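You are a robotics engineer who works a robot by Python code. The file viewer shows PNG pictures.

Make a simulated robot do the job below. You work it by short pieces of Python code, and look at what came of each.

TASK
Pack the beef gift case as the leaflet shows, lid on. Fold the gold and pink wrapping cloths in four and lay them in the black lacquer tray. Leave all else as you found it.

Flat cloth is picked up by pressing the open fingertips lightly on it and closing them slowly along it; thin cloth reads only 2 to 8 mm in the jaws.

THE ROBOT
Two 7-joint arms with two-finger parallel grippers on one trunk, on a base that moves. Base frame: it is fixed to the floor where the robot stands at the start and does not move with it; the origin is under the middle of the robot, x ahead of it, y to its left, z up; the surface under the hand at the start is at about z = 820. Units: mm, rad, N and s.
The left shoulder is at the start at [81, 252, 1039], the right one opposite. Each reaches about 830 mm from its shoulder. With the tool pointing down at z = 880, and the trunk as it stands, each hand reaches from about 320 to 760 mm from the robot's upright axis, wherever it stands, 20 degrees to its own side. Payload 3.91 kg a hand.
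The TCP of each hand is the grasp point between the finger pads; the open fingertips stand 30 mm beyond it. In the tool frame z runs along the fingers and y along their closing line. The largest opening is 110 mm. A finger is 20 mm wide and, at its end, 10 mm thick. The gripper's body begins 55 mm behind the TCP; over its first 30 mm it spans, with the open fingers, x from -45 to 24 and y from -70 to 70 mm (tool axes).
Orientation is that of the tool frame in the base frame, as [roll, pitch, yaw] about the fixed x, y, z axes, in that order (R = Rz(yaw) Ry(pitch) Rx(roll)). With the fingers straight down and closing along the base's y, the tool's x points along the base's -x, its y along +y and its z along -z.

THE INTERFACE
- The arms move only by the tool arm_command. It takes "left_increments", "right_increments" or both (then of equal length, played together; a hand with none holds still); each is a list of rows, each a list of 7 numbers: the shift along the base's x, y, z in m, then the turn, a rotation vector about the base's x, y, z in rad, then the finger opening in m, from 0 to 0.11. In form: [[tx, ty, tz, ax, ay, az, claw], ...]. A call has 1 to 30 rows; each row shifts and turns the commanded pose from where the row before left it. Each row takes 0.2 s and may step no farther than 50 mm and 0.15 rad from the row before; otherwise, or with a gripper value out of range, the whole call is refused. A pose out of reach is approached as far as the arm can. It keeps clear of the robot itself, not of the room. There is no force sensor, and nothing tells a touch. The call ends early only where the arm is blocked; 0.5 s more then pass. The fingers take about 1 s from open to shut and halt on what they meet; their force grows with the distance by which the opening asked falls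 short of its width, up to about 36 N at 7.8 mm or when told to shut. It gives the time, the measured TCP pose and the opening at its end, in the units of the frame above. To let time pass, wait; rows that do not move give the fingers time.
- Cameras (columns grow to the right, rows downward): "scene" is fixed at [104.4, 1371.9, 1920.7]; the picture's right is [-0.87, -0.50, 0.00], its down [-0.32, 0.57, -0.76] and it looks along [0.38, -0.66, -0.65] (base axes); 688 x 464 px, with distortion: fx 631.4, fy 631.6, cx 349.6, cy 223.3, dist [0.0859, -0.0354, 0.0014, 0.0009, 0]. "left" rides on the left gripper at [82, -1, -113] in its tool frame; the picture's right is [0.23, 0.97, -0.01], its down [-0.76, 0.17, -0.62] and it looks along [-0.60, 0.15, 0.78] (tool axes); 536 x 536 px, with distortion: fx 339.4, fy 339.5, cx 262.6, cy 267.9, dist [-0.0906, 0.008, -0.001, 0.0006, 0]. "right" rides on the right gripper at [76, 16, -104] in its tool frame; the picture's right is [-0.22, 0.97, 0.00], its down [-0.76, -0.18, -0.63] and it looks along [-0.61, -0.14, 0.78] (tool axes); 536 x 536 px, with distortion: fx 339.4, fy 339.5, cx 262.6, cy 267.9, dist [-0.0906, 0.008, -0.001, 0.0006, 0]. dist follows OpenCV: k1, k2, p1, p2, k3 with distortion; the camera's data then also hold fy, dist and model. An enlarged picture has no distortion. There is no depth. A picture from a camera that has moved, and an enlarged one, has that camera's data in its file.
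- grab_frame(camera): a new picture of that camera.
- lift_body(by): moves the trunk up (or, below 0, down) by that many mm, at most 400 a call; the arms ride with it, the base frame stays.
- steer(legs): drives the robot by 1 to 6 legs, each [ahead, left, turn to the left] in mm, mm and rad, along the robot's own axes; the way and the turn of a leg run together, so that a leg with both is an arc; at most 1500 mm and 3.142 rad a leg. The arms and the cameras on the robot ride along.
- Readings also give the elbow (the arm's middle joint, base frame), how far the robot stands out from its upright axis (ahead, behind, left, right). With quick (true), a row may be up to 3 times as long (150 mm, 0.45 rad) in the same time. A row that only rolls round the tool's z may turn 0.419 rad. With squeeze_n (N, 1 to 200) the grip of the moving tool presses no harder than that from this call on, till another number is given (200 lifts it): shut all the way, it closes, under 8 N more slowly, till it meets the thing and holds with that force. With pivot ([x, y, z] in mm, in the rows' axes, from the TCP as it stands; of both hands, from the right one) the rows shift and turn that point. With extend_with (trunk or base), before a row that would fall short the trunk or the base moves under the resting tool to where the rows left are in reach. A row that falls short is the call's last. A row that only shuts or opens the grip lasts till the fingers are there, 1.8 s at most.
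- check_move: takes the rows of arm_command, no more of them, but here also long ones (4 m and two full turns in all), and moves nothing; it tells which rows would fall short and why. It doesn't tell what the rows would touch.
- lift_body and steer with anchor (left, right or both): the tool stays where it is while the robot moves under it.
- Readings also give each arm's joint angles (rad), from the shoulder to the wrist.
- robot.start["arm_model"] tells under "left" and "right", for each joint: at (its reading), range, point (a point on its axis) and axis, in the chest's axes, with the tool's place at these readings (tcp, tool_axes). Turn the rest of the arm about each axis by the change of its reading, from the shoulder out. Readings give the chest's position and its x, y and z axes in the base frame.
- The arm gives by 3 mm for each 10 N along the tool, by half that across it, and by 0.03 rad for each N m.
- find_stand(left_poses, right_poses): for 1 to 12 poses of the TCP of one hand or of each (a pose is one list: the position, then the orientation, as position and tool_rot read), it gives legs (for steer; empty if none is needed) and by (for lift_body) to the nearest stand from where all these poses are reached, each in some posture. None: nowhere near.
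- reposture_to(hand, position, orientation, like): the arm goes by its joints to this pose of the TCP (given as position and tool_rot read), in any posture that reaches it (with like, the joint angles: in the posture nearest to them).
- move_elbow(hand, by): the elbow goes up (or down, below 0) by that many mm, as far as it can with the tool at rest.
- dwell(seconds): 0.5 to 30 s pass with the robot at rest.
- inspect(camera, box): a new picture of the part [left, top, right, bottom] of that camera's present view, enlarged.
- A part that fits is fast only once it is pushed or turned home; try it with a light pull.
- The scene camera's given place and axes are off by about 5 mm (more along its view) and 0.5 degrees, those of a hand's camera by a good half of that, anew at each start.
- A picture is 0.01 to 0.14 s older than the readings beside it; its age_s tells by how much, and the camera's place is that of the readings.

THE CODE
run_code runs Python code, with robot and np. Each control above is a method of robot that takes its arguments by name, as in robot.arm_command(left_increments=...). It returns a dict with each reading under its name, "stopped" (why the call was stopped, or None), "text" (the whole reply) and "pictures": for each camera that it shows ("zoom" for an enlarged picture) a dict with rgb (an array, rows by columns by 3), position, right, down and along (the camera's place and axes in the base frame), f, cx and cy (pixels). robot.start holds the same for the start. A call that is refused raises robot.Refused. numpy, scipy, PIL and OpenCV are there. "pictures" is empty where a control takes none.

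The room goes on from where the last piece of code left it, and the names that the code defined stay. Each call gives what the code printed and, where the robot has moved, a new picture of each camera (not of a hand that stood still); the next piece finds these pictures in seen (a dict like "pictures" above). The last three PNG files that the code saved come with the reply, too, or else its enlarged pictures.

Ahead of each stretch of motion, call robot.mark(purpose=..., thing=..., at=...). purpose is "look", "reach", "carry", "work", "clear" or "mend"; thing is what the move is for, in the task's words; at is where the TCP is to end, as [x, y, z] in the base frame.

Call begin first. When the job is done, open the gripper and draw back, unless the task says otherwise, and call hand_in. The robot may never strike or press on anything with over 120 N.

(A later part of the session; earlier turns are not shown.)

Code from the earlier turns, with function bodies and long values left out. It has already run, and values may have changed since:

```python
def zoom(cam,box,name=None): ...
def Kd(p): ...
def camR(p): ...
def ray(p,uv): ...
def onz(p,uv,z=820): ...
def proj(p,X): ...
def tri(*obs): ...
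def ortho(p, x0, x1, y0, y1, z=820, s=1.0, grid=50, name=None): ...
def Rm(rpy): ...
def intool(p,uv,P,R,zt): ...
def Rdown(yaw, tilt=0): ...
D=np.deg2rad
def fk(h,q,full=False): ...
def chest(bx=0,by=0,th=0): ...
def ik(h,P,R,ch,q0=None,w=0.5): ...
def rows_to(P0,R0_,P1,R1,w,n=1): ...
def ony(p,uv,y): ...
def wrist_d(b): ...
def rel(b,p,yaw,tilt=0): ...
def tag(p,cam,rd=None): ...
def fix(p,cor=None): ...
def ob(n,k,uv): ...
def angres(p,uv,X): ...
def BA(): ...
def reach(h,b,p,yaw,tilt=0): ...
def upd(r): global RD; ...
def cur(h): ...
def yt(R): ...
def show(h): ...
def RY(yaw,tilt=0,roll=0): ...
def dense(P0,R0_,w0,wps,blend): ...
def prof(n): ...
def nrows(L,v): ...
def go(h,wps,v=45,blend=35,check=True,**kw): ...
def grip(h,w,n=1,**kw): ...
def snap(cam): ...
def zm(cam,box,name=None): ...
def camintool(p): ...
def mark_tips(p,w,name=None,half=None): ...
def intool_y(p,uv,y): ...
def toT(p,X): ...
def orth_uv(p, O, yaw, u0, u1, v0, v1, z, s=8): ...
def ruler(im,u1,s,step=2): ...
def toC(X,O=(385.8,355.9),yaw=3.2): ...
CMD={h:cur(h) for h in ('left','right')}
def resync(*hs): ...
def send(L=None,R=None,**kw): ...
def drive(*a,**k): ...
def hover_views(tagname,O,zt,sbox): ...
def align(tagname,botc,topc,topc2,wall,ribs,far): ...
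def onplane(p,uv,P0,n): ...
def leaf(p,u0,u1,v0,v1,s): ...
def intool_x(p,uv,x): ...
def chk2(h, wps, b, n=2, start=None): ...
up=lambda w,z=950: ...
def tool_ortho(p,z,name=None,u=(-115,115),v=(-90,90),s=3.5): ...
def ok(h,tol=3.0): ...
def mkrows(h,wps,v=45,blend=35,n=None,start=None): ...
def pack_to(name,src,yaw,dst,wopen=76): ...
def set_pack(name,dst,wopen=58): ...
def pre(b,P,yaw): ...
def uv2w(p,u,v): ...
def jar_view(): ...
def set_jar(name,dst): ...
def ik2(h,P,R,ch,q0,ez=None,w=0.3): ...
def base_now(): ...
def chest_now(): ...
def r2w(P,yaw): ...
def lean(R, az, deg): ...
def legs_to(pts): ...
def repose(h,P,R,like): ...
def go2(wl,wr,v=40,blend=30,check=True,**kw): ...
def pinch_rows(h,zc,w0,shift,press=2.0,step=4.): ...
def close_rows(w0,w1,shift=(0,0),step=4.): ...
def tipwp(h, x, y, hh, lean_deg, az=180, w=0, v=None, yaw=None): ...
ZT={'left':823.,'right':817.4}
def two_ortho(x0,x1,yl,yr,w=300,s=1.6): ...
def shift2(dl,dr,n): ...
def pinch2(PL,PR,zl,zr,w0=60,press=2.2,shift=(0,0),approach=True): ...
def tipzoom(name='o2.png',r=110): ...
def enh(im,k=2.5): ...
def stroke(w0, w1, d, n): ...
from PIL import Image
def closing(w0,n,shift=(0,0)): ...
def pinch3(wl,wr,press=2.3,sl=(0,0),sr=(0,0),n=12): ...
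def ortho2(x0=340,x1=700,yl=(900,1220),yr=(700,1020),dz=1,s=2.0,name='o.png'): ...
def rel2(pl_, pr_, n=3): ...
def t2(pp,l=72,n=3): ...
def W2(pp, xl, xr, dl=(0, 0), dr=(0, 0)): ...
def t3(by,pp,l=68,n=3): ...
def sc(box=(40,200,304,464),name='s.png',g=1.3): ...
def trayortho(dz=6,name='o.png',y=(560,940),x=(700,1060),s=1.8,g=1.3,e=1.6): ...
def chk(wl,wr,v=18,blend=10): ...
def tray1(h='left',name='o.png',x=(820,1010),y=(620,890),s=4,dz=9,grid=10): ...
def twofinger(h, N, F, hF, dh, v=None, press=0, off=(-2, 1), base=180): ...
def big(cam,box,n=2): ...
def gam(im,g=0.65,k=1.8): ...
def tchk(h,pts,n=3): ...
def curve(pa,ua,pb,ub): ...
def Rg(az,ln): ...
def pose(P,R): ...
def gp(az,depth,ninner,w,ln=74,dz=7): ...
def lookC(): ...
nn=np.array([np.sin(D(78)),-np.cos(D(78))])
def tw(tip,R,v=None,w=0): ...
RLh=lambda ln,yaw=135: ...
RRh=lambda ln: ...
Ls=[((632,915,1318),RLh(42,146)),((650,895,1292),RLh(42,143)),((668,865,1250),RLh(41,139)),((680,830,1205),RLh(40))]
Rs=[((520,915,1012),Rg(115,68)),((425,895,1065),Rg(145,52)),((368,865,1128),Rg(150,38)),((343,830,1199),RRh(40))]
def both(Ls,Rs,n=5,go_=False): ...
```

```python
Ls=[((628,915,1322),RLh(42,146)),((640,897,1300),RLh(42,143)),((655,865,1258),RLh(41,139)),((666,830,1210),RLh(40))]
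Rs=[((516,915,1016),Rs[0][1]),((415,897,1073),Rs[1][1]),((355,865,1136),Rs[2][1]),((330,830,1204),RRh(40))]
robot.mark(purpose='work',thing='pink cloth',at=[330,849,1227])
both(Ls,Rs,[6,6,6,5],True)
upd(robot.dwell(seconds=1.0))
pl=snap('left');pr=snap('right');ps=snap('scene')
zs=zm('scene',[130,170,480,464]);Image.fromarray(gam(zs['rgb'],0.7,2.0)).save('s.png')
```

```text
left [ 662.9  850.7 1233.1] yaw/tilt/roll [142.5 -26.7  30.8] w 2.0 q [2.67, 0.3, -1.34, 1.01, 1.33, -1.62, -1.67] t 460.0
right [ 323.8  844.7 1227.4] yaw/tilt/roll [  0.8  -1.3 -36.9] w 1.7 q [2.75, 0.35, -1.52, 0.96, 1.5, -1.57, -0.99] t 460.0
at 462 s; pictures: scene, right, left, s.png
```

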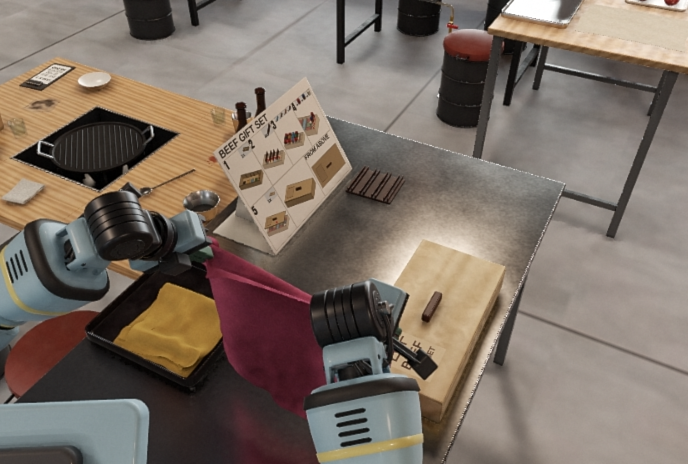

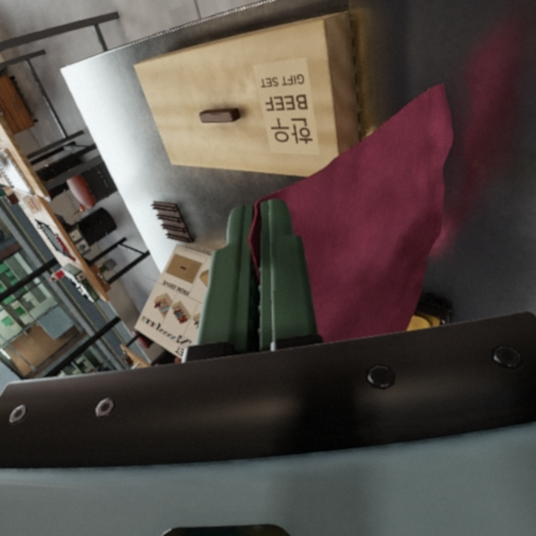

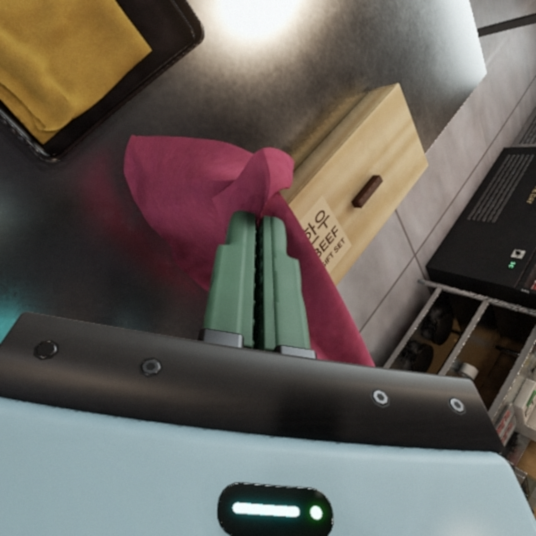

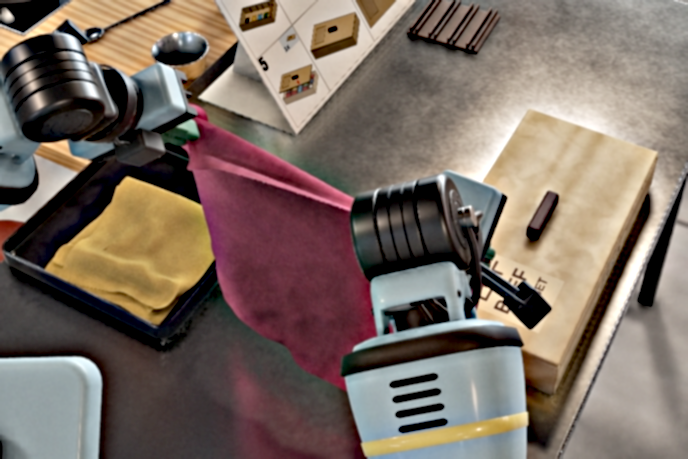

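```python
print(CMD['right'][0],yt(CMD['right'][1]),CMD['left'][0])
for zz in (835,855): print(zz,onz(fix(pl),(132,136),zz).round(),onz(fix(pl),(125,172),zz).round(),onz(fix(pr),(443,84),zz).round(),onz(fix(pr),(452,135),zz).round(),onz(fix(pr),(440,232),zz).round())
za=zm('left',[100,100,400,400]);zb=zm('right',[200,60,480,340]);Image.fromarray(gam(np.hstack([za['rgb'],zb['rgb']]))).save('o.png')
```

```text
[ 330.   849.3 1227. ] [ -0.  -0. -40.] [ 666.   849.3 1233. ]
835 [703. 755. 835.] [673. 795. 835.] [356. 812. 835.] [416. 829. 835.] [562. 830. 835.]
855 [704. 760. 855.] [676. 799. 855.] [351. 817. 855.] [409. 832. 855.] [548. 833. 855.]
at 462 s; pictures: o.png
```

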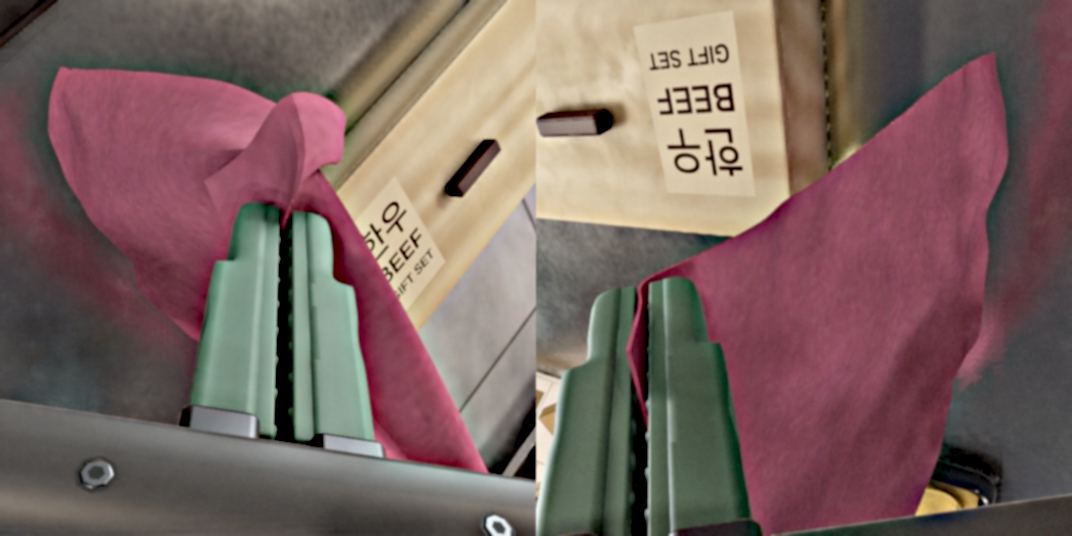

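```python
resync('right')
xl,xr=668,329
def LR(pp): return ([tw((xl,y,ZT['left']+h),RLh(a),v) for y,h,a,b,v in pp],[tw((xr,y,ZT['right']+h),RRh(b),v) for y,h,a,b,v in pp])
wl,wr=LR([(745,385,48,48,18),(765,358,47,47,12),(800,326,44,44,20),(940,186,28,34,30),(1075,55,8,26,25)])
robot.mark(purpose='work',thing='pink cloth',at=[668,1115,853])
print(chk(wl,wr,30,8))
go2(wl,wr,v=30,blend=8)
pl,pr=ortho2(260,760,(700,1200),(700,1200),dz=1,s=1.4)
sc((130,270,430,464))
```

```text
every row is in reach
left [ 666.2 1080.4  908.8] yaw/tilt/roll [135.6  -5.4   6.1] w 2.0 q [2.25, 0.74, -1.49, 2.16, 1.57, -1.62, -0.93] t 467.5
right [ 327.7 1088.   899.5] yaw/tilt/roll [ -0.3  -0.  -25.7] w 1.7 q [2.42, 0.88, -1.73, 2.42, 1.26, -1.47, 0.0] t 467.5
at 468 s; pictures: scene, right, left, o.png, s.png
```

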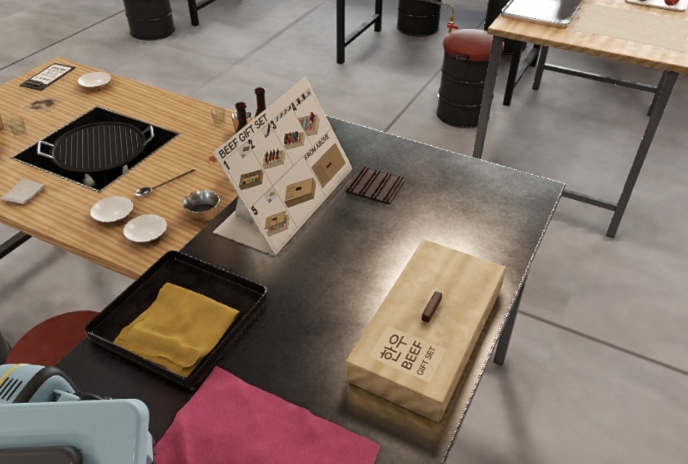

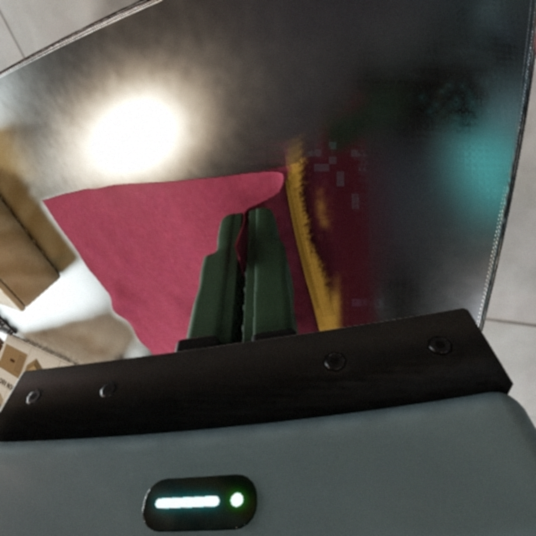

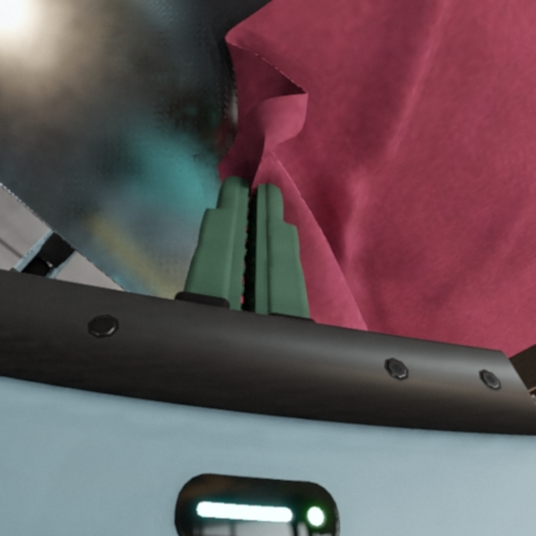

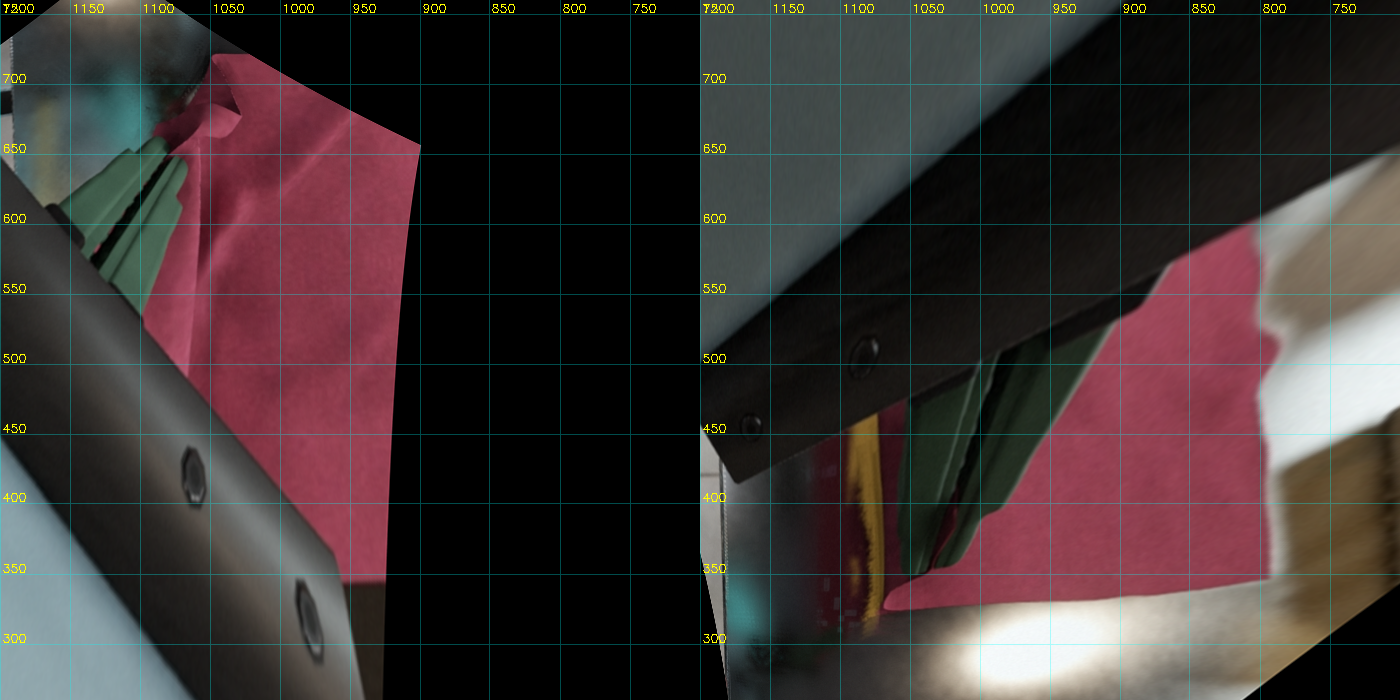

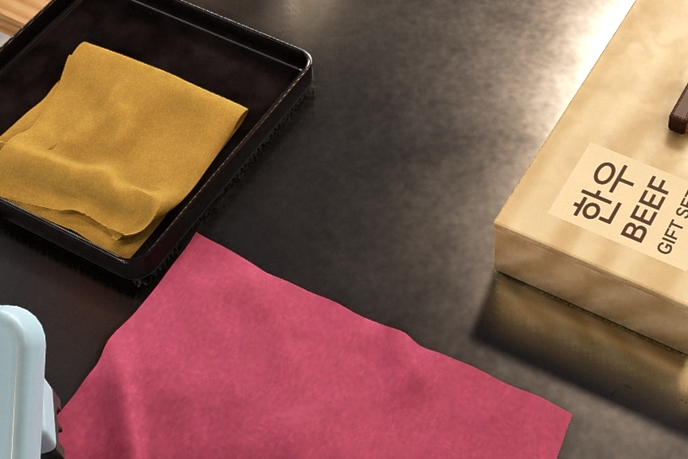

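```python
ps=snap('scene');Image.fromarray(gam(ortho(fix(ps),280,780,740,1040,819,2,50),0.8)).save('o.png')
za=zm('left',[160,10,400,250]);zb=zm('right',[170,130,330,290]);Image.fromarray(gam(np.hstack([za['rgb'],zb['rgb']]))).save('o2.png')
```

```text
at 468 s; pictures: o.png, o2.png
```

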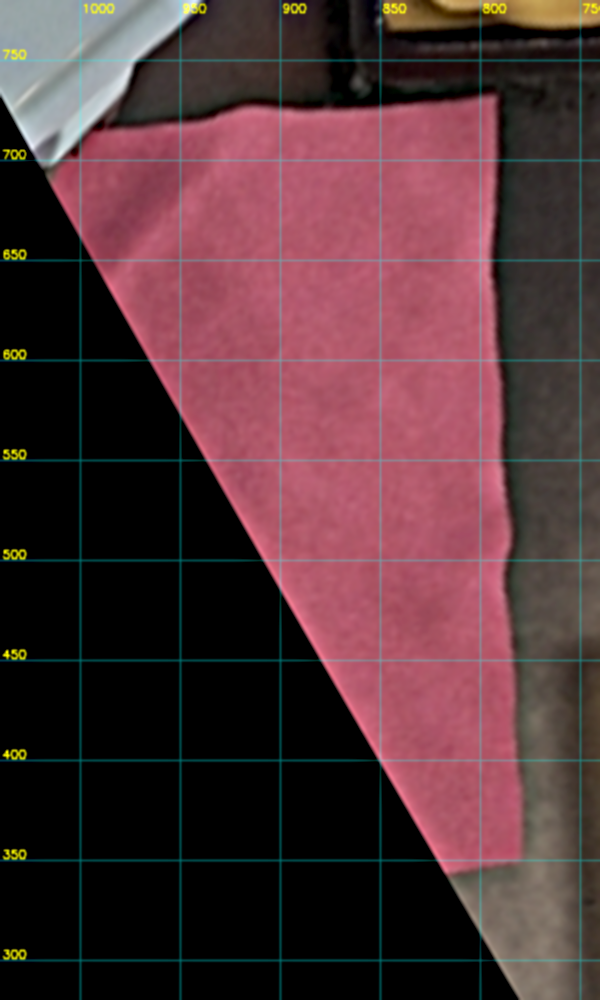

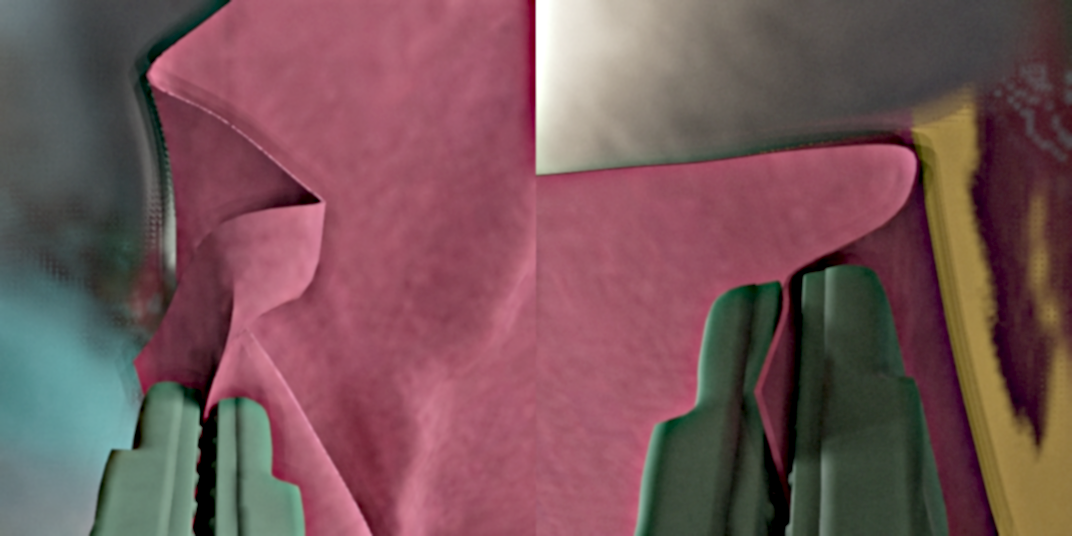

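```python
wl=[tw((671,1112,ZT['left']+18),RLh(2),14),tw((673,1126,ZT['left']+4),RLh(0),7),tw((673,1127,ZT['left']-2.2),RLh(0),3)]
wr=[tw((334,1110,ZT['right']+20),RRh(20),14),tw((336,1122,ZT['right']+9),RRh(17),7),tw((336,1124,ZT['right']+6),RRh(16),3)]
go2(wl,wr,v=14,blend=0);print(cur('left')[0]-CMD['left'][0],cur('right')[0]-CMD['right'][0])
tipzoom('o2.png',140)
```

```text
left [ 671.2 1128.5  853. ] yaw/tilt/roll [135.3  -0.    0.3] w 2.0 q [2.14, 0.77, -1.54, 2.26, 1.57, -1.59, -0.86] t 470.0
right [ 334.7 1131.8  851.8] yaw/tilt/roll [ -0.3   0.1 -15.7] w 1.7 q [2.34, 0.85, -1.78, 2.46, 1.31, -1.44, 0.07] t 470.0
[-1.8  1.5  2.2] [-1.3 -0.5 -0.4]
at 470 s; pictures: scene, right, left, o2.png
```

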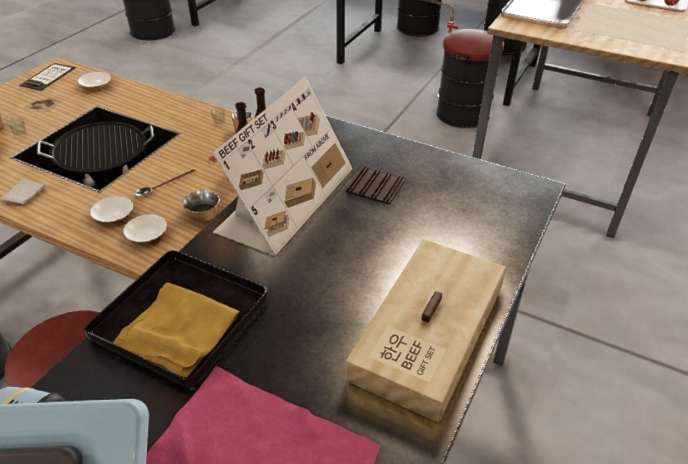

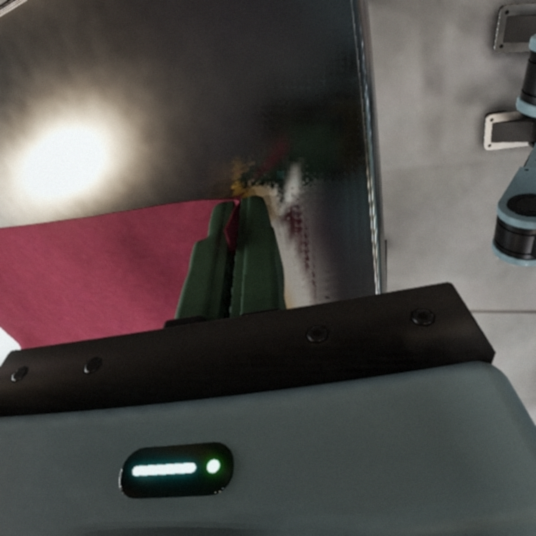

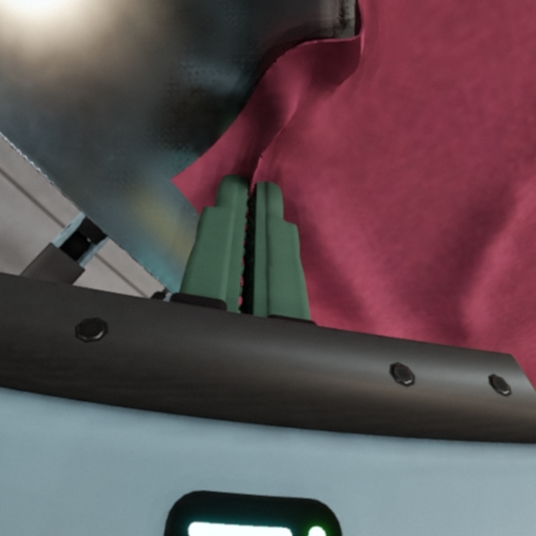

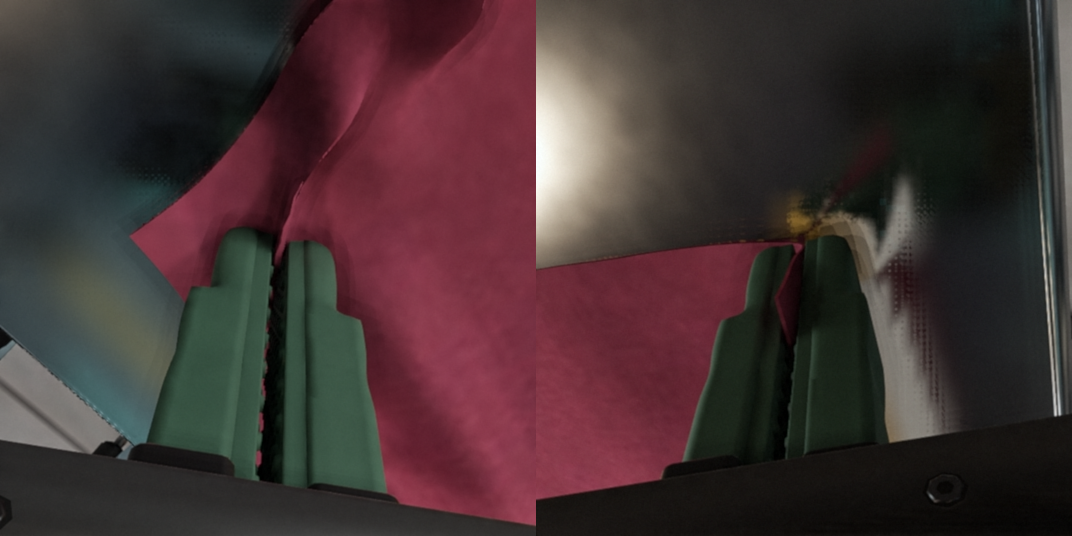

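```python
robot.mark(purpose='clear',thing='pink cloth',at=[690,1145,900])
L=stroke(2,42,(14.1,14.1),8)+[[0,0,0,0,0,0,0.042]]*6
R=[[0,0,0,0,0,0,0]]*6+mkrows('right',[tw((336,1138,ZT['right']+6),RRh(7),5,26),tw((336,1168,ZT['right']+5),RRh(0),7,26)],7,0,8)
print(len(L),len(R),robot.check_move(left_increments=L,right_increments=R)['text'][:200])
send(L=L,R=R);show('left');show('right')
tipzoom('o2.png',160)
```

```text
14 14 every row is in reach
left [ 686.2 1143.2  853. ] yaw/tilt/roll [135.2  -0.    0.1] w 42.0 q [2.13, 0.83, -1.53, 2.32, 1.57, -1.6, -0.86] t 473.3
right [ 334.6 1168.3  852.7] yaw/tilt/roll [-0.4  0.2  0.4] w 25.8 q [2.32, 0.86, -1.73, 2.41, 1.62, -1.46, -0.02] t 473.3
at 473 s; pictures: scene, right, left, o2.png
```

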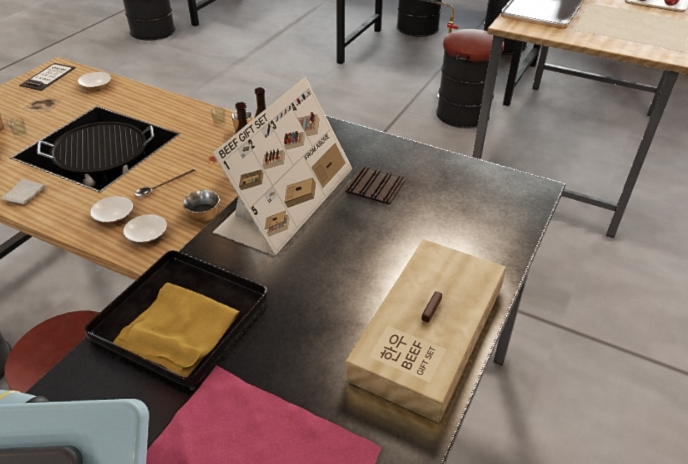

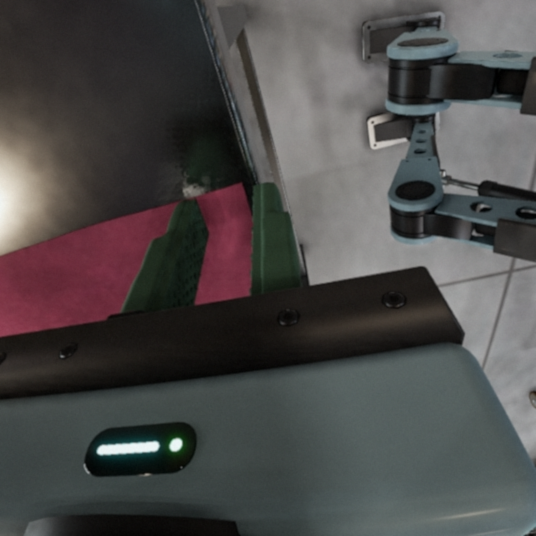

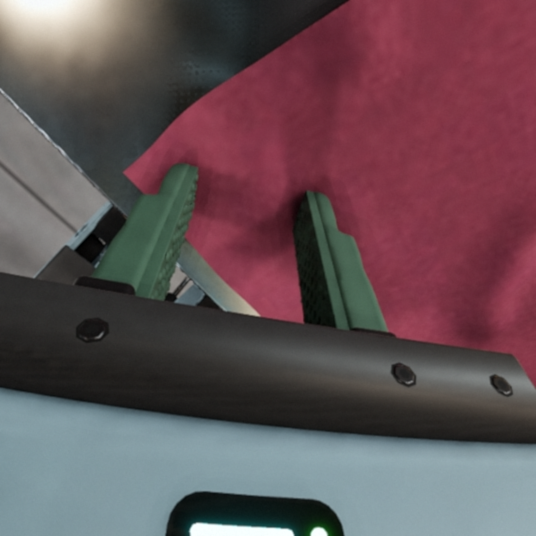

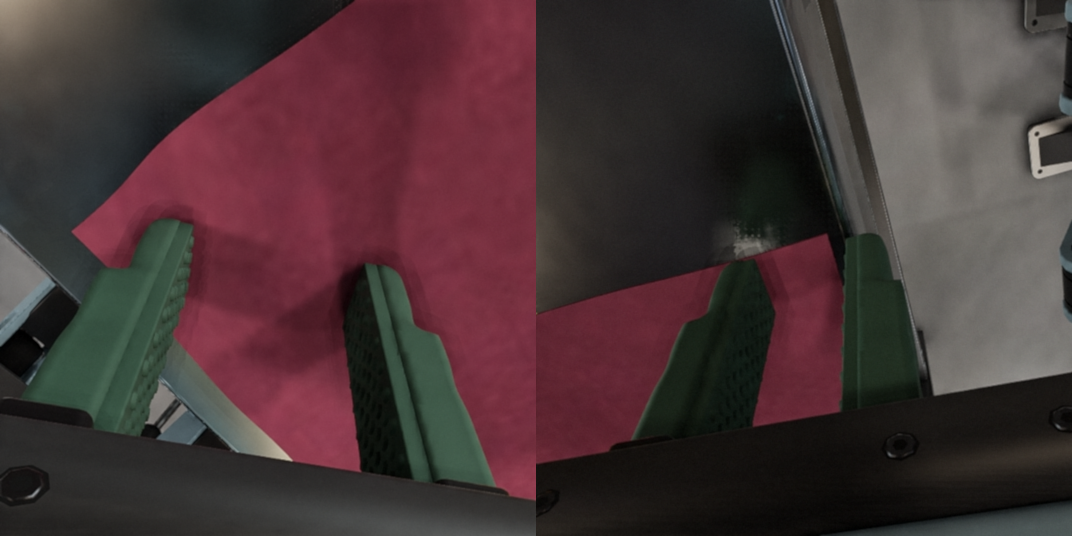

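```python
robot.mark(purpose='reach',thing='pink cloth',at=[700,982,853])
go2([([686,1140,885],None,42,16),([695,1000,1030],RY(183),58,45)],[([335,1165,880],None,26,16),([352,990,1024],RY(3),58,45)],blend=20)
pl,pr=ortho2(280,780,(740,1220),(740,1220),dz=1,s=1.5)
```

```text
left [ 693.6 1001.3 1030.9] yaw/tilt/roll [-176.7    0.1    0. ] w 57.7 q [2.47, 0.62, -1.47, 1.63, 1.85, -1.84, -0.46] t 476.2
right [ 350.4  990.1 1024.3] yaw/tilt/roll [3.  0.2 0.5] w 57.7 q [2.53, 0.57, -1.58, 1.57, 1.9, -1.76, -0.59] t 476.2
at 476 s; pictures: scene, right, left, o.png
```

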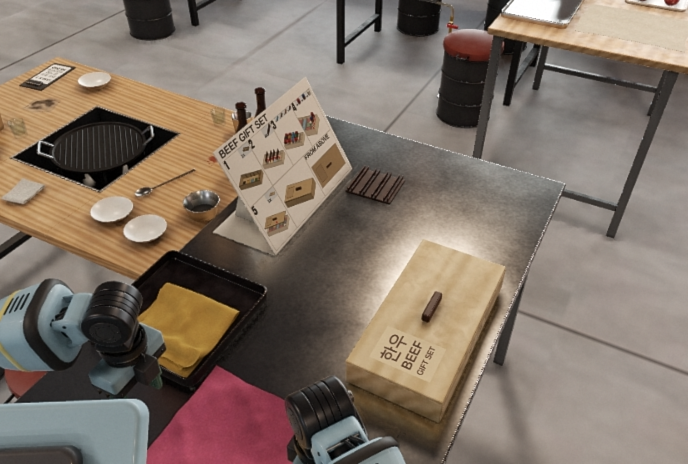

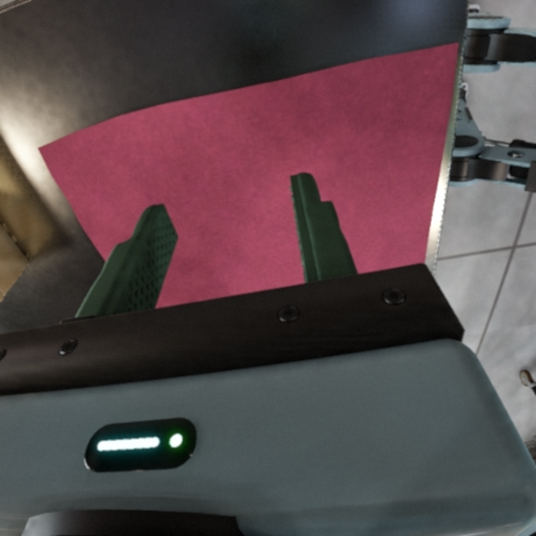

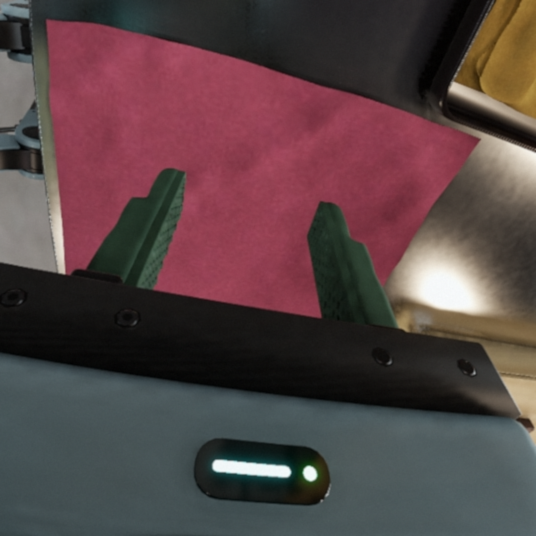

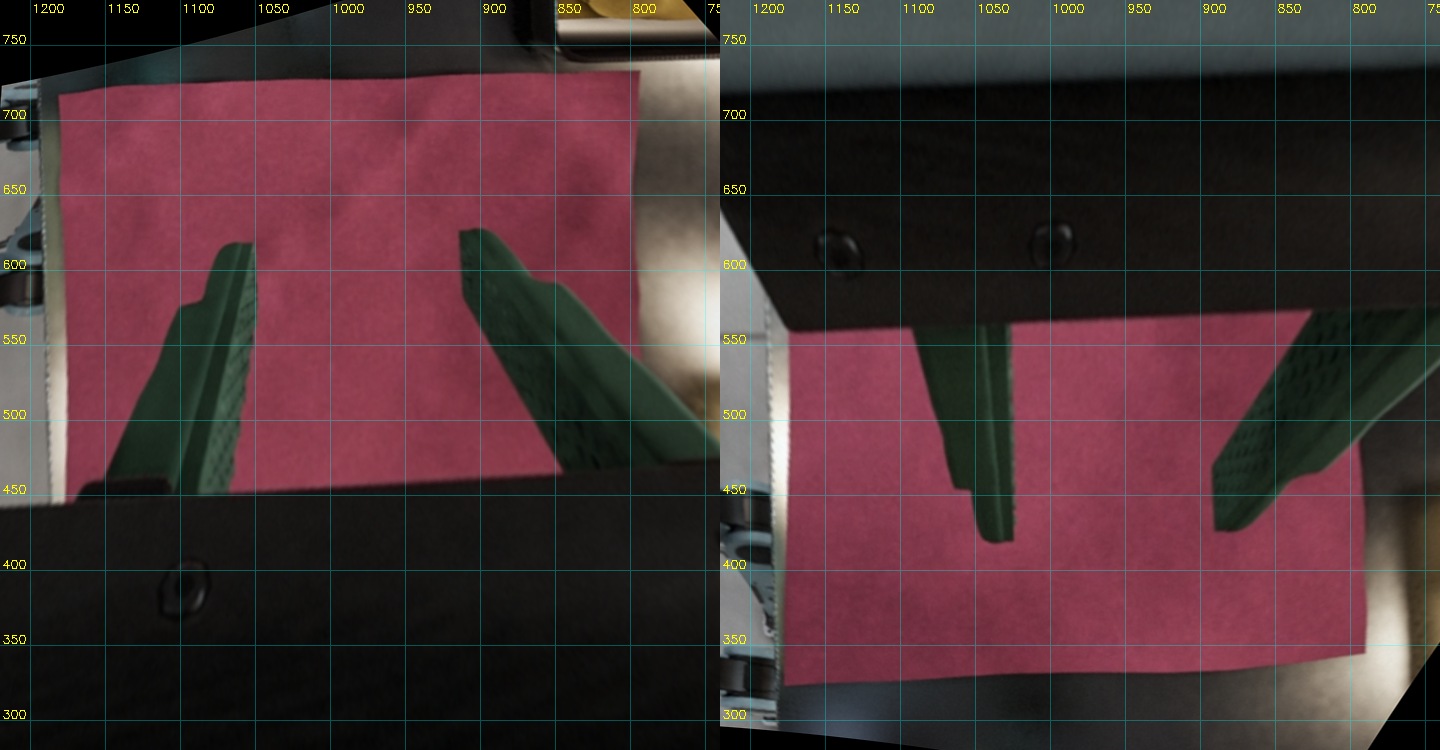

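```python
PL=[714.5,986.3];PR=[346.5,983.5];RL=RY(181.5);RR=RY(1.5)
go2([([*PL,885],RL,57,45),([*PL,860],RL,57,14),([*PL,850.6],RL,57,4)],[([*PR,879],RR,57,45),([*PR,854],RR,57,14),([*PR,844.8],RR,57,4)],blend=0)
print(cur('left')[0]-CMD['left'][0],cur('right')[0]-CMD['right'][0])
```

```text
left [713.5 987.3 853.6] yaw/tilt/roll [-178.1    0.1   -0.1] w 57.7 q [2.19, 0.71, -1.6, 1.74, 1.6, -1.56, -0.52] t 478.4
right [344.6 983.5 846.4] yaw/tilt/roll [1.3 0.1 0.5] w 57.7 q [2.26, 0.62, -1.73, 1.7, 1.66, -1.47, -0.53] t 478.4
[-1.  1.  3.] [-1.9  0.   1.6]
at 478 s; pictures: scene, right, left
```

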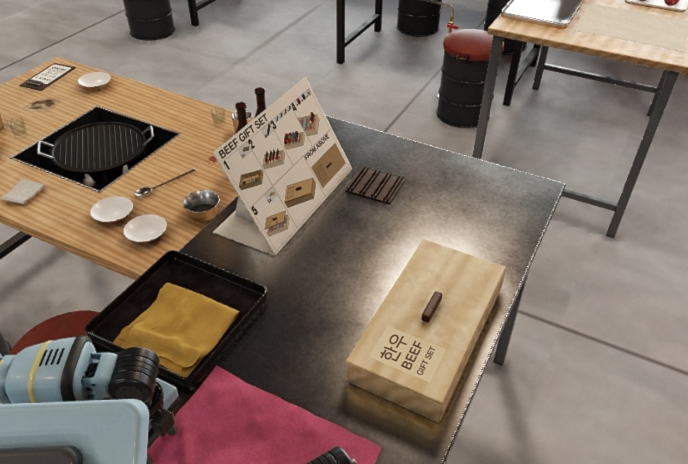

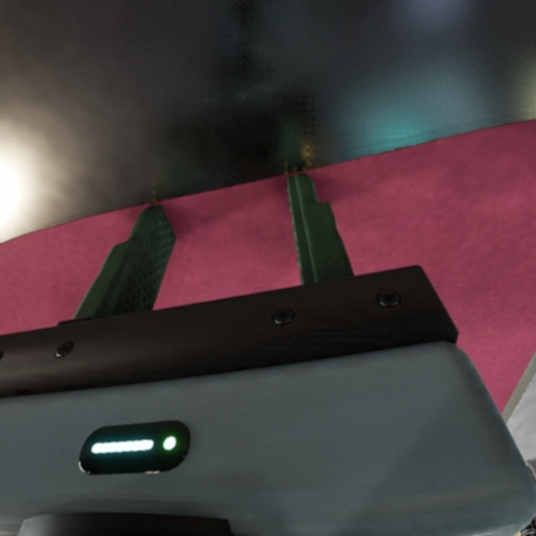

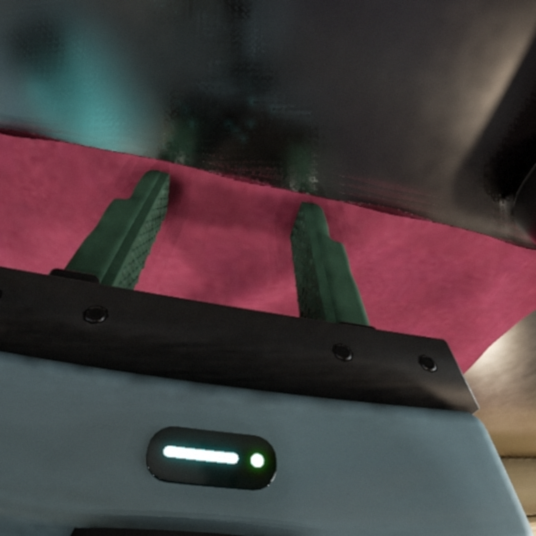

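```python
L=[[0,0,0.0003,0,0,0,0.057]]+closing(57,12)+[[0]*7];R=[[0,0,-0.0009,D(-0.4),0,0,0.057]]+closing(57,12)+[[0]*7]
send(L=L,R=R);show('left');show('right')
tipzoom('o2.png',130)
ps=snap('scene');Image.fromarray(gam(ortho(fix(ps),280,780,740,1040,819,1.6,50),0.8)).save('o.png')
```

```text
left [713.6 987.4 853.5] yaw/tilt/roll [-178.2    0.3    0.2] w 2.0 q [2.19, 0.72, -1.6, 1.74, 1.59, -1.55, -0.52] t 483.0
right [345.1 983.2 846.3] yaw/tilt/roll [ 1.1  0.1 -0.1] w 2.0 q [2.26, 0.62, -1.72, 1.7, 1.64, -1.47, -0.52] t 483.0
at 483 s; pictures: scene, right, left, o2.png, o.png
```

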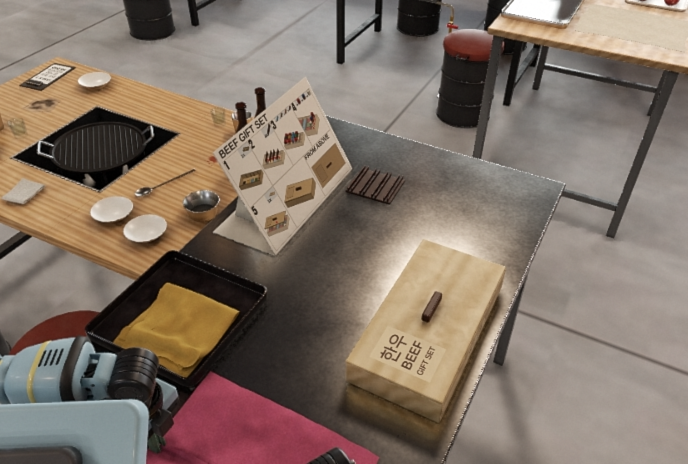

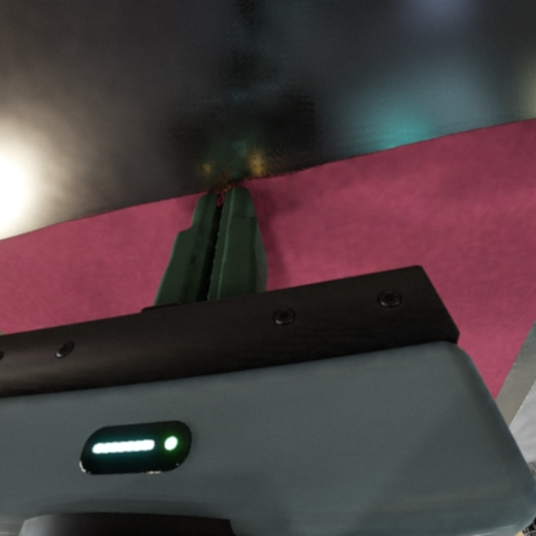

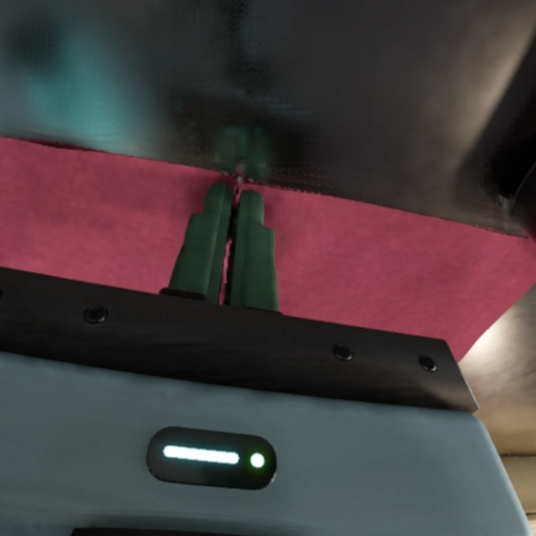

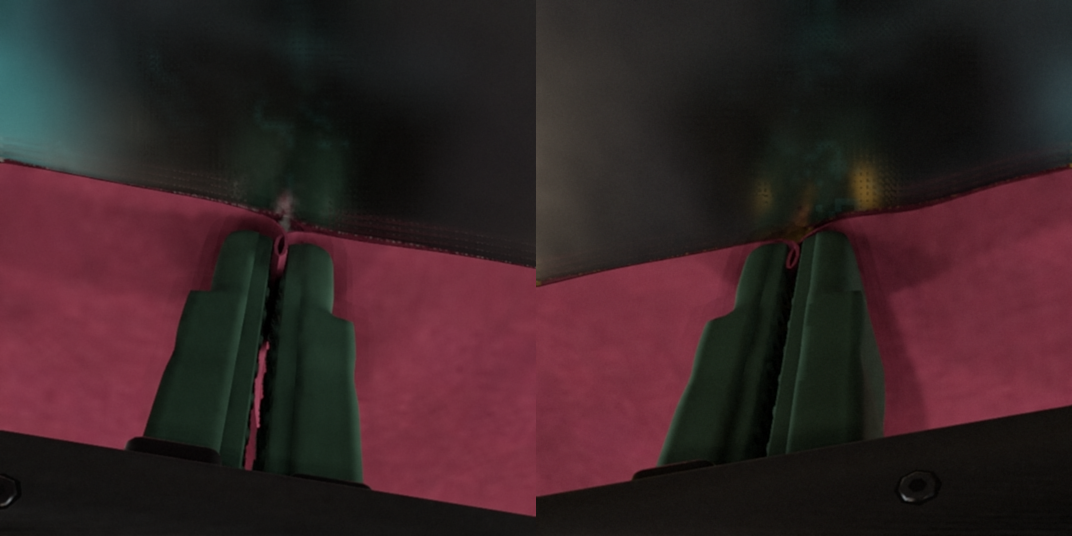

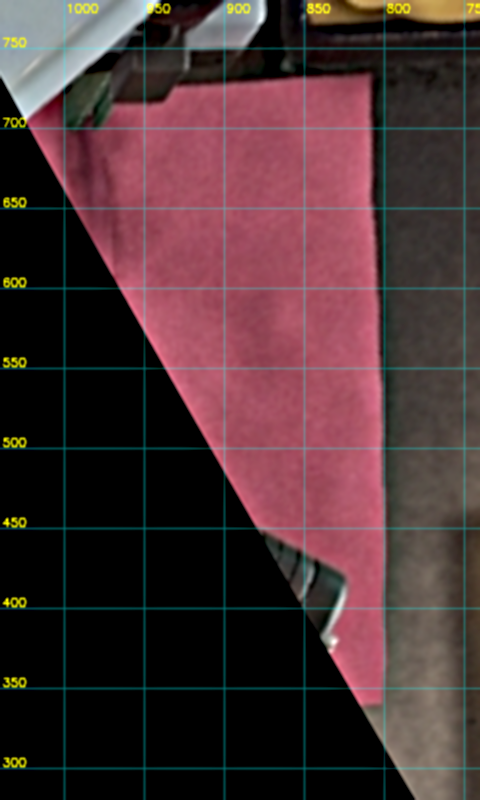

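```python
xl,xr=714.5,347.5
def LR2(pp,dy=(1.5,-1.5),w=0): return ([tw((xl,y+dy[0],ZT['left']+h),lean(RY(181),270,a),v,w) for y,h,a,v in pp],[tw((xr,y+dy[1],ZT['right']+h),lean(RY(1),270,a),v,w) for y,h,a,v in pp])
wl,wr=LR2([(982,18,2,12),(915,120,18,28),(840,185,30,24),(812,202,34,14)])
robot.mark(purpose='work',thing='pink cloth',at=[714,1005,862])
go2(wl,wr,v=28,blend=15)
pl=snap('left');pr=snap('right')
```

```text
left [ 712.8  831.2 1050.4] yaw/tilt/roll [-179.     0.7   34.1] w 2.0 q [2.44, 0.55, -1.5, 1.36, 1.33, -1.42, -0.73] t 486.1
right [ 345.8  826.7 1044.4] yaw/tilt/roll [  0.9  -0.5 -33.4] w 2.0 q [2.5, 0.47, -1.62, 1.31, 1.4, -1.36, -0.72] t 486.1
at 487 s; pictures: scene, right, left
```

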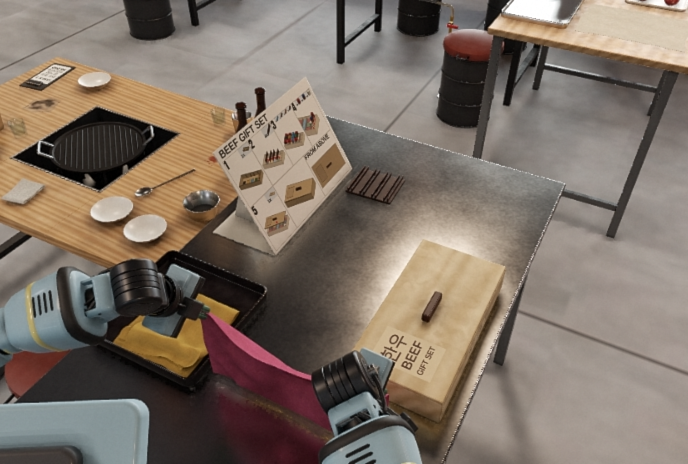

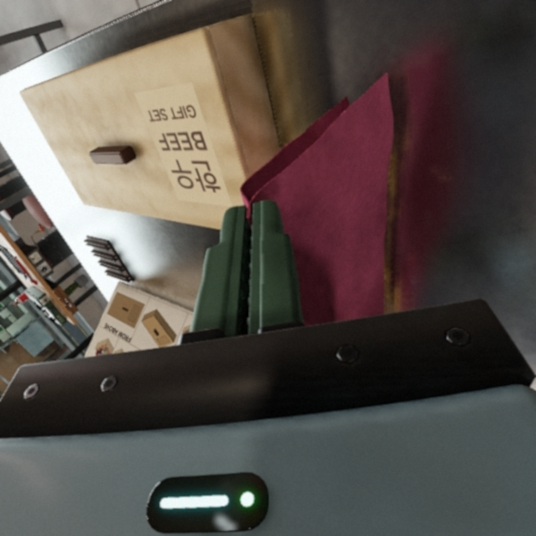

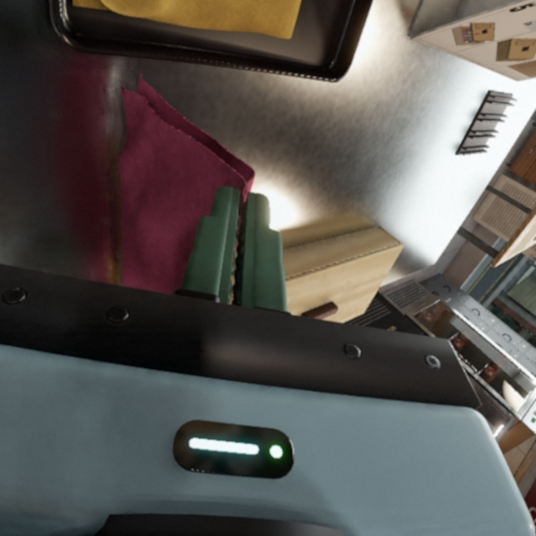

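```python
wl,wr=LR2([(835,176,34,12),(880,146,34,18),(1000,45,34,24),(1032,16,34,12)])
go2(wl,wr,v=24,blend=6)
pl,pr=ortho2(280,780,(780,1140),(780,1140),dz=2,s=1.8)
```

```text
left [ 713.9 1051.8  864.1] yaw/tilt/roll [-179.2    0.9   34.2] w 2.0 q [2.21, 0.94, -1.69, 2.4, 0.93, -1.44, -0.03] t 491.2
right [ 345.9 1047.7  858.3] yaw/tilt/roll [  0.9  -0.4 -33.8] w 2.0 q [2.33, 0.79, -1.84, 2.35, 0.96, -1.4, 0.07] t 491.2
at 492 s; pictures: scene, right, left, o.png
```

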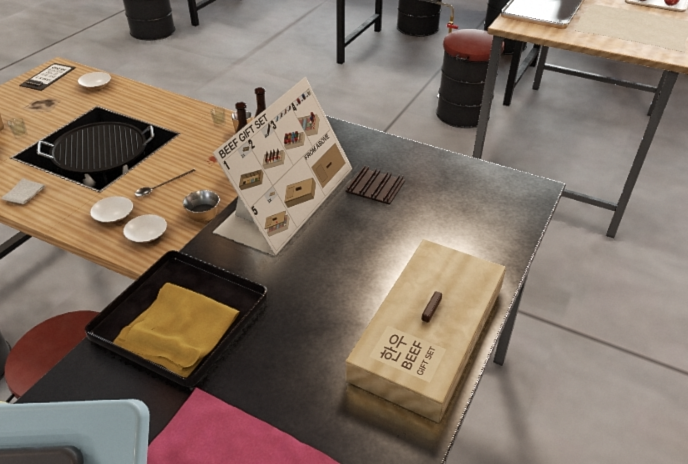

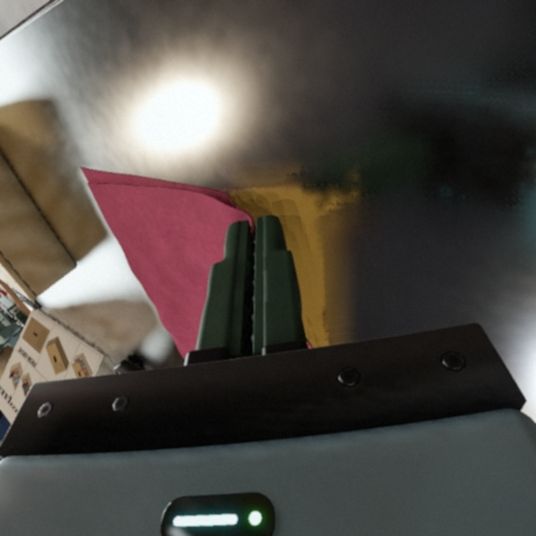

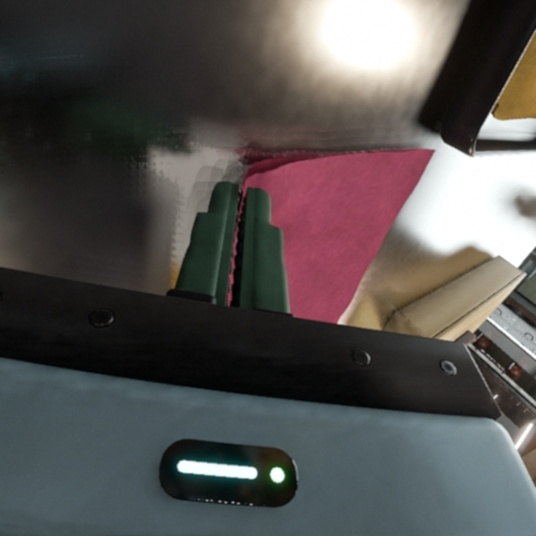

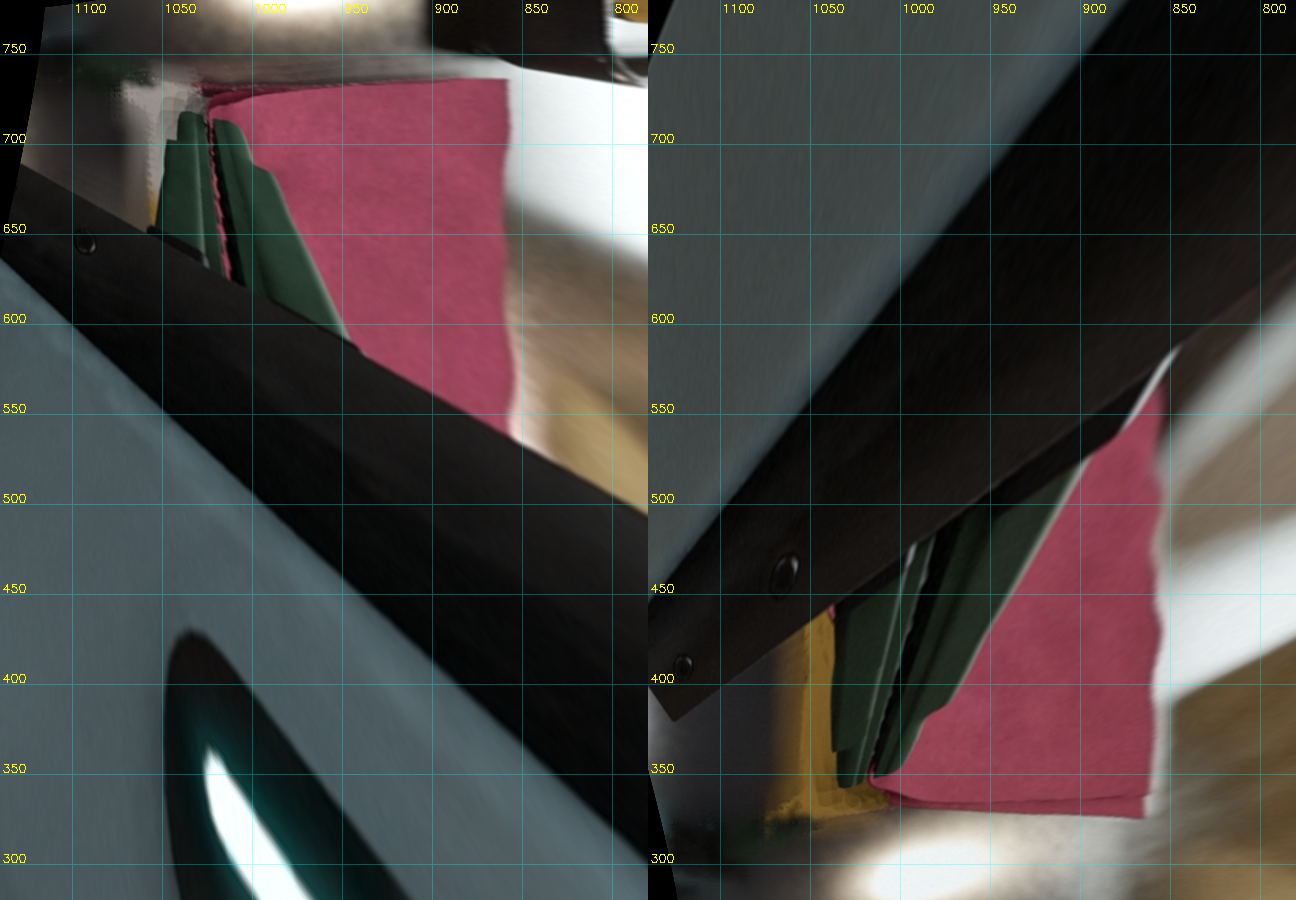

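```python
robot.mark(purpose='clear',thing='pink cloth',at=[680,1030,1000])
a,b=LR2([(1040,15,30,4)],w=14);c,d=LR2([(1064,15,20,7),(1072,50,8,18)],w=22)
wl=a+c+[([660,1030,1000],RY(180),57,40)];wr=b+d+[([370,1030,994],RY(0),57,40)]
go2(wl,wr,v=20,blend=4)
pl,pr=ortho2(280,780,(780,1140),(780,1140),dz=2,s=1.8)
```

```text
left [ 659.1 1030.7 1001.1] yaw/tilt/roll [-179.8    0.1   -0. ] w 56.6 q [2.44, 0.6, -1.48, 1.77, 1.85, -1.76, -0.36] t 496.5
right [ 367.8 1028.7  994.5] yaw/tilt/roll [-0.3 -0.   0.5] w 56.6 q [2.51, 0.6, -1.6, 1.77, 1.9, -1.68, -0.39] t 496.5
at 497 s; pictures: scene, right, left, o.png
```

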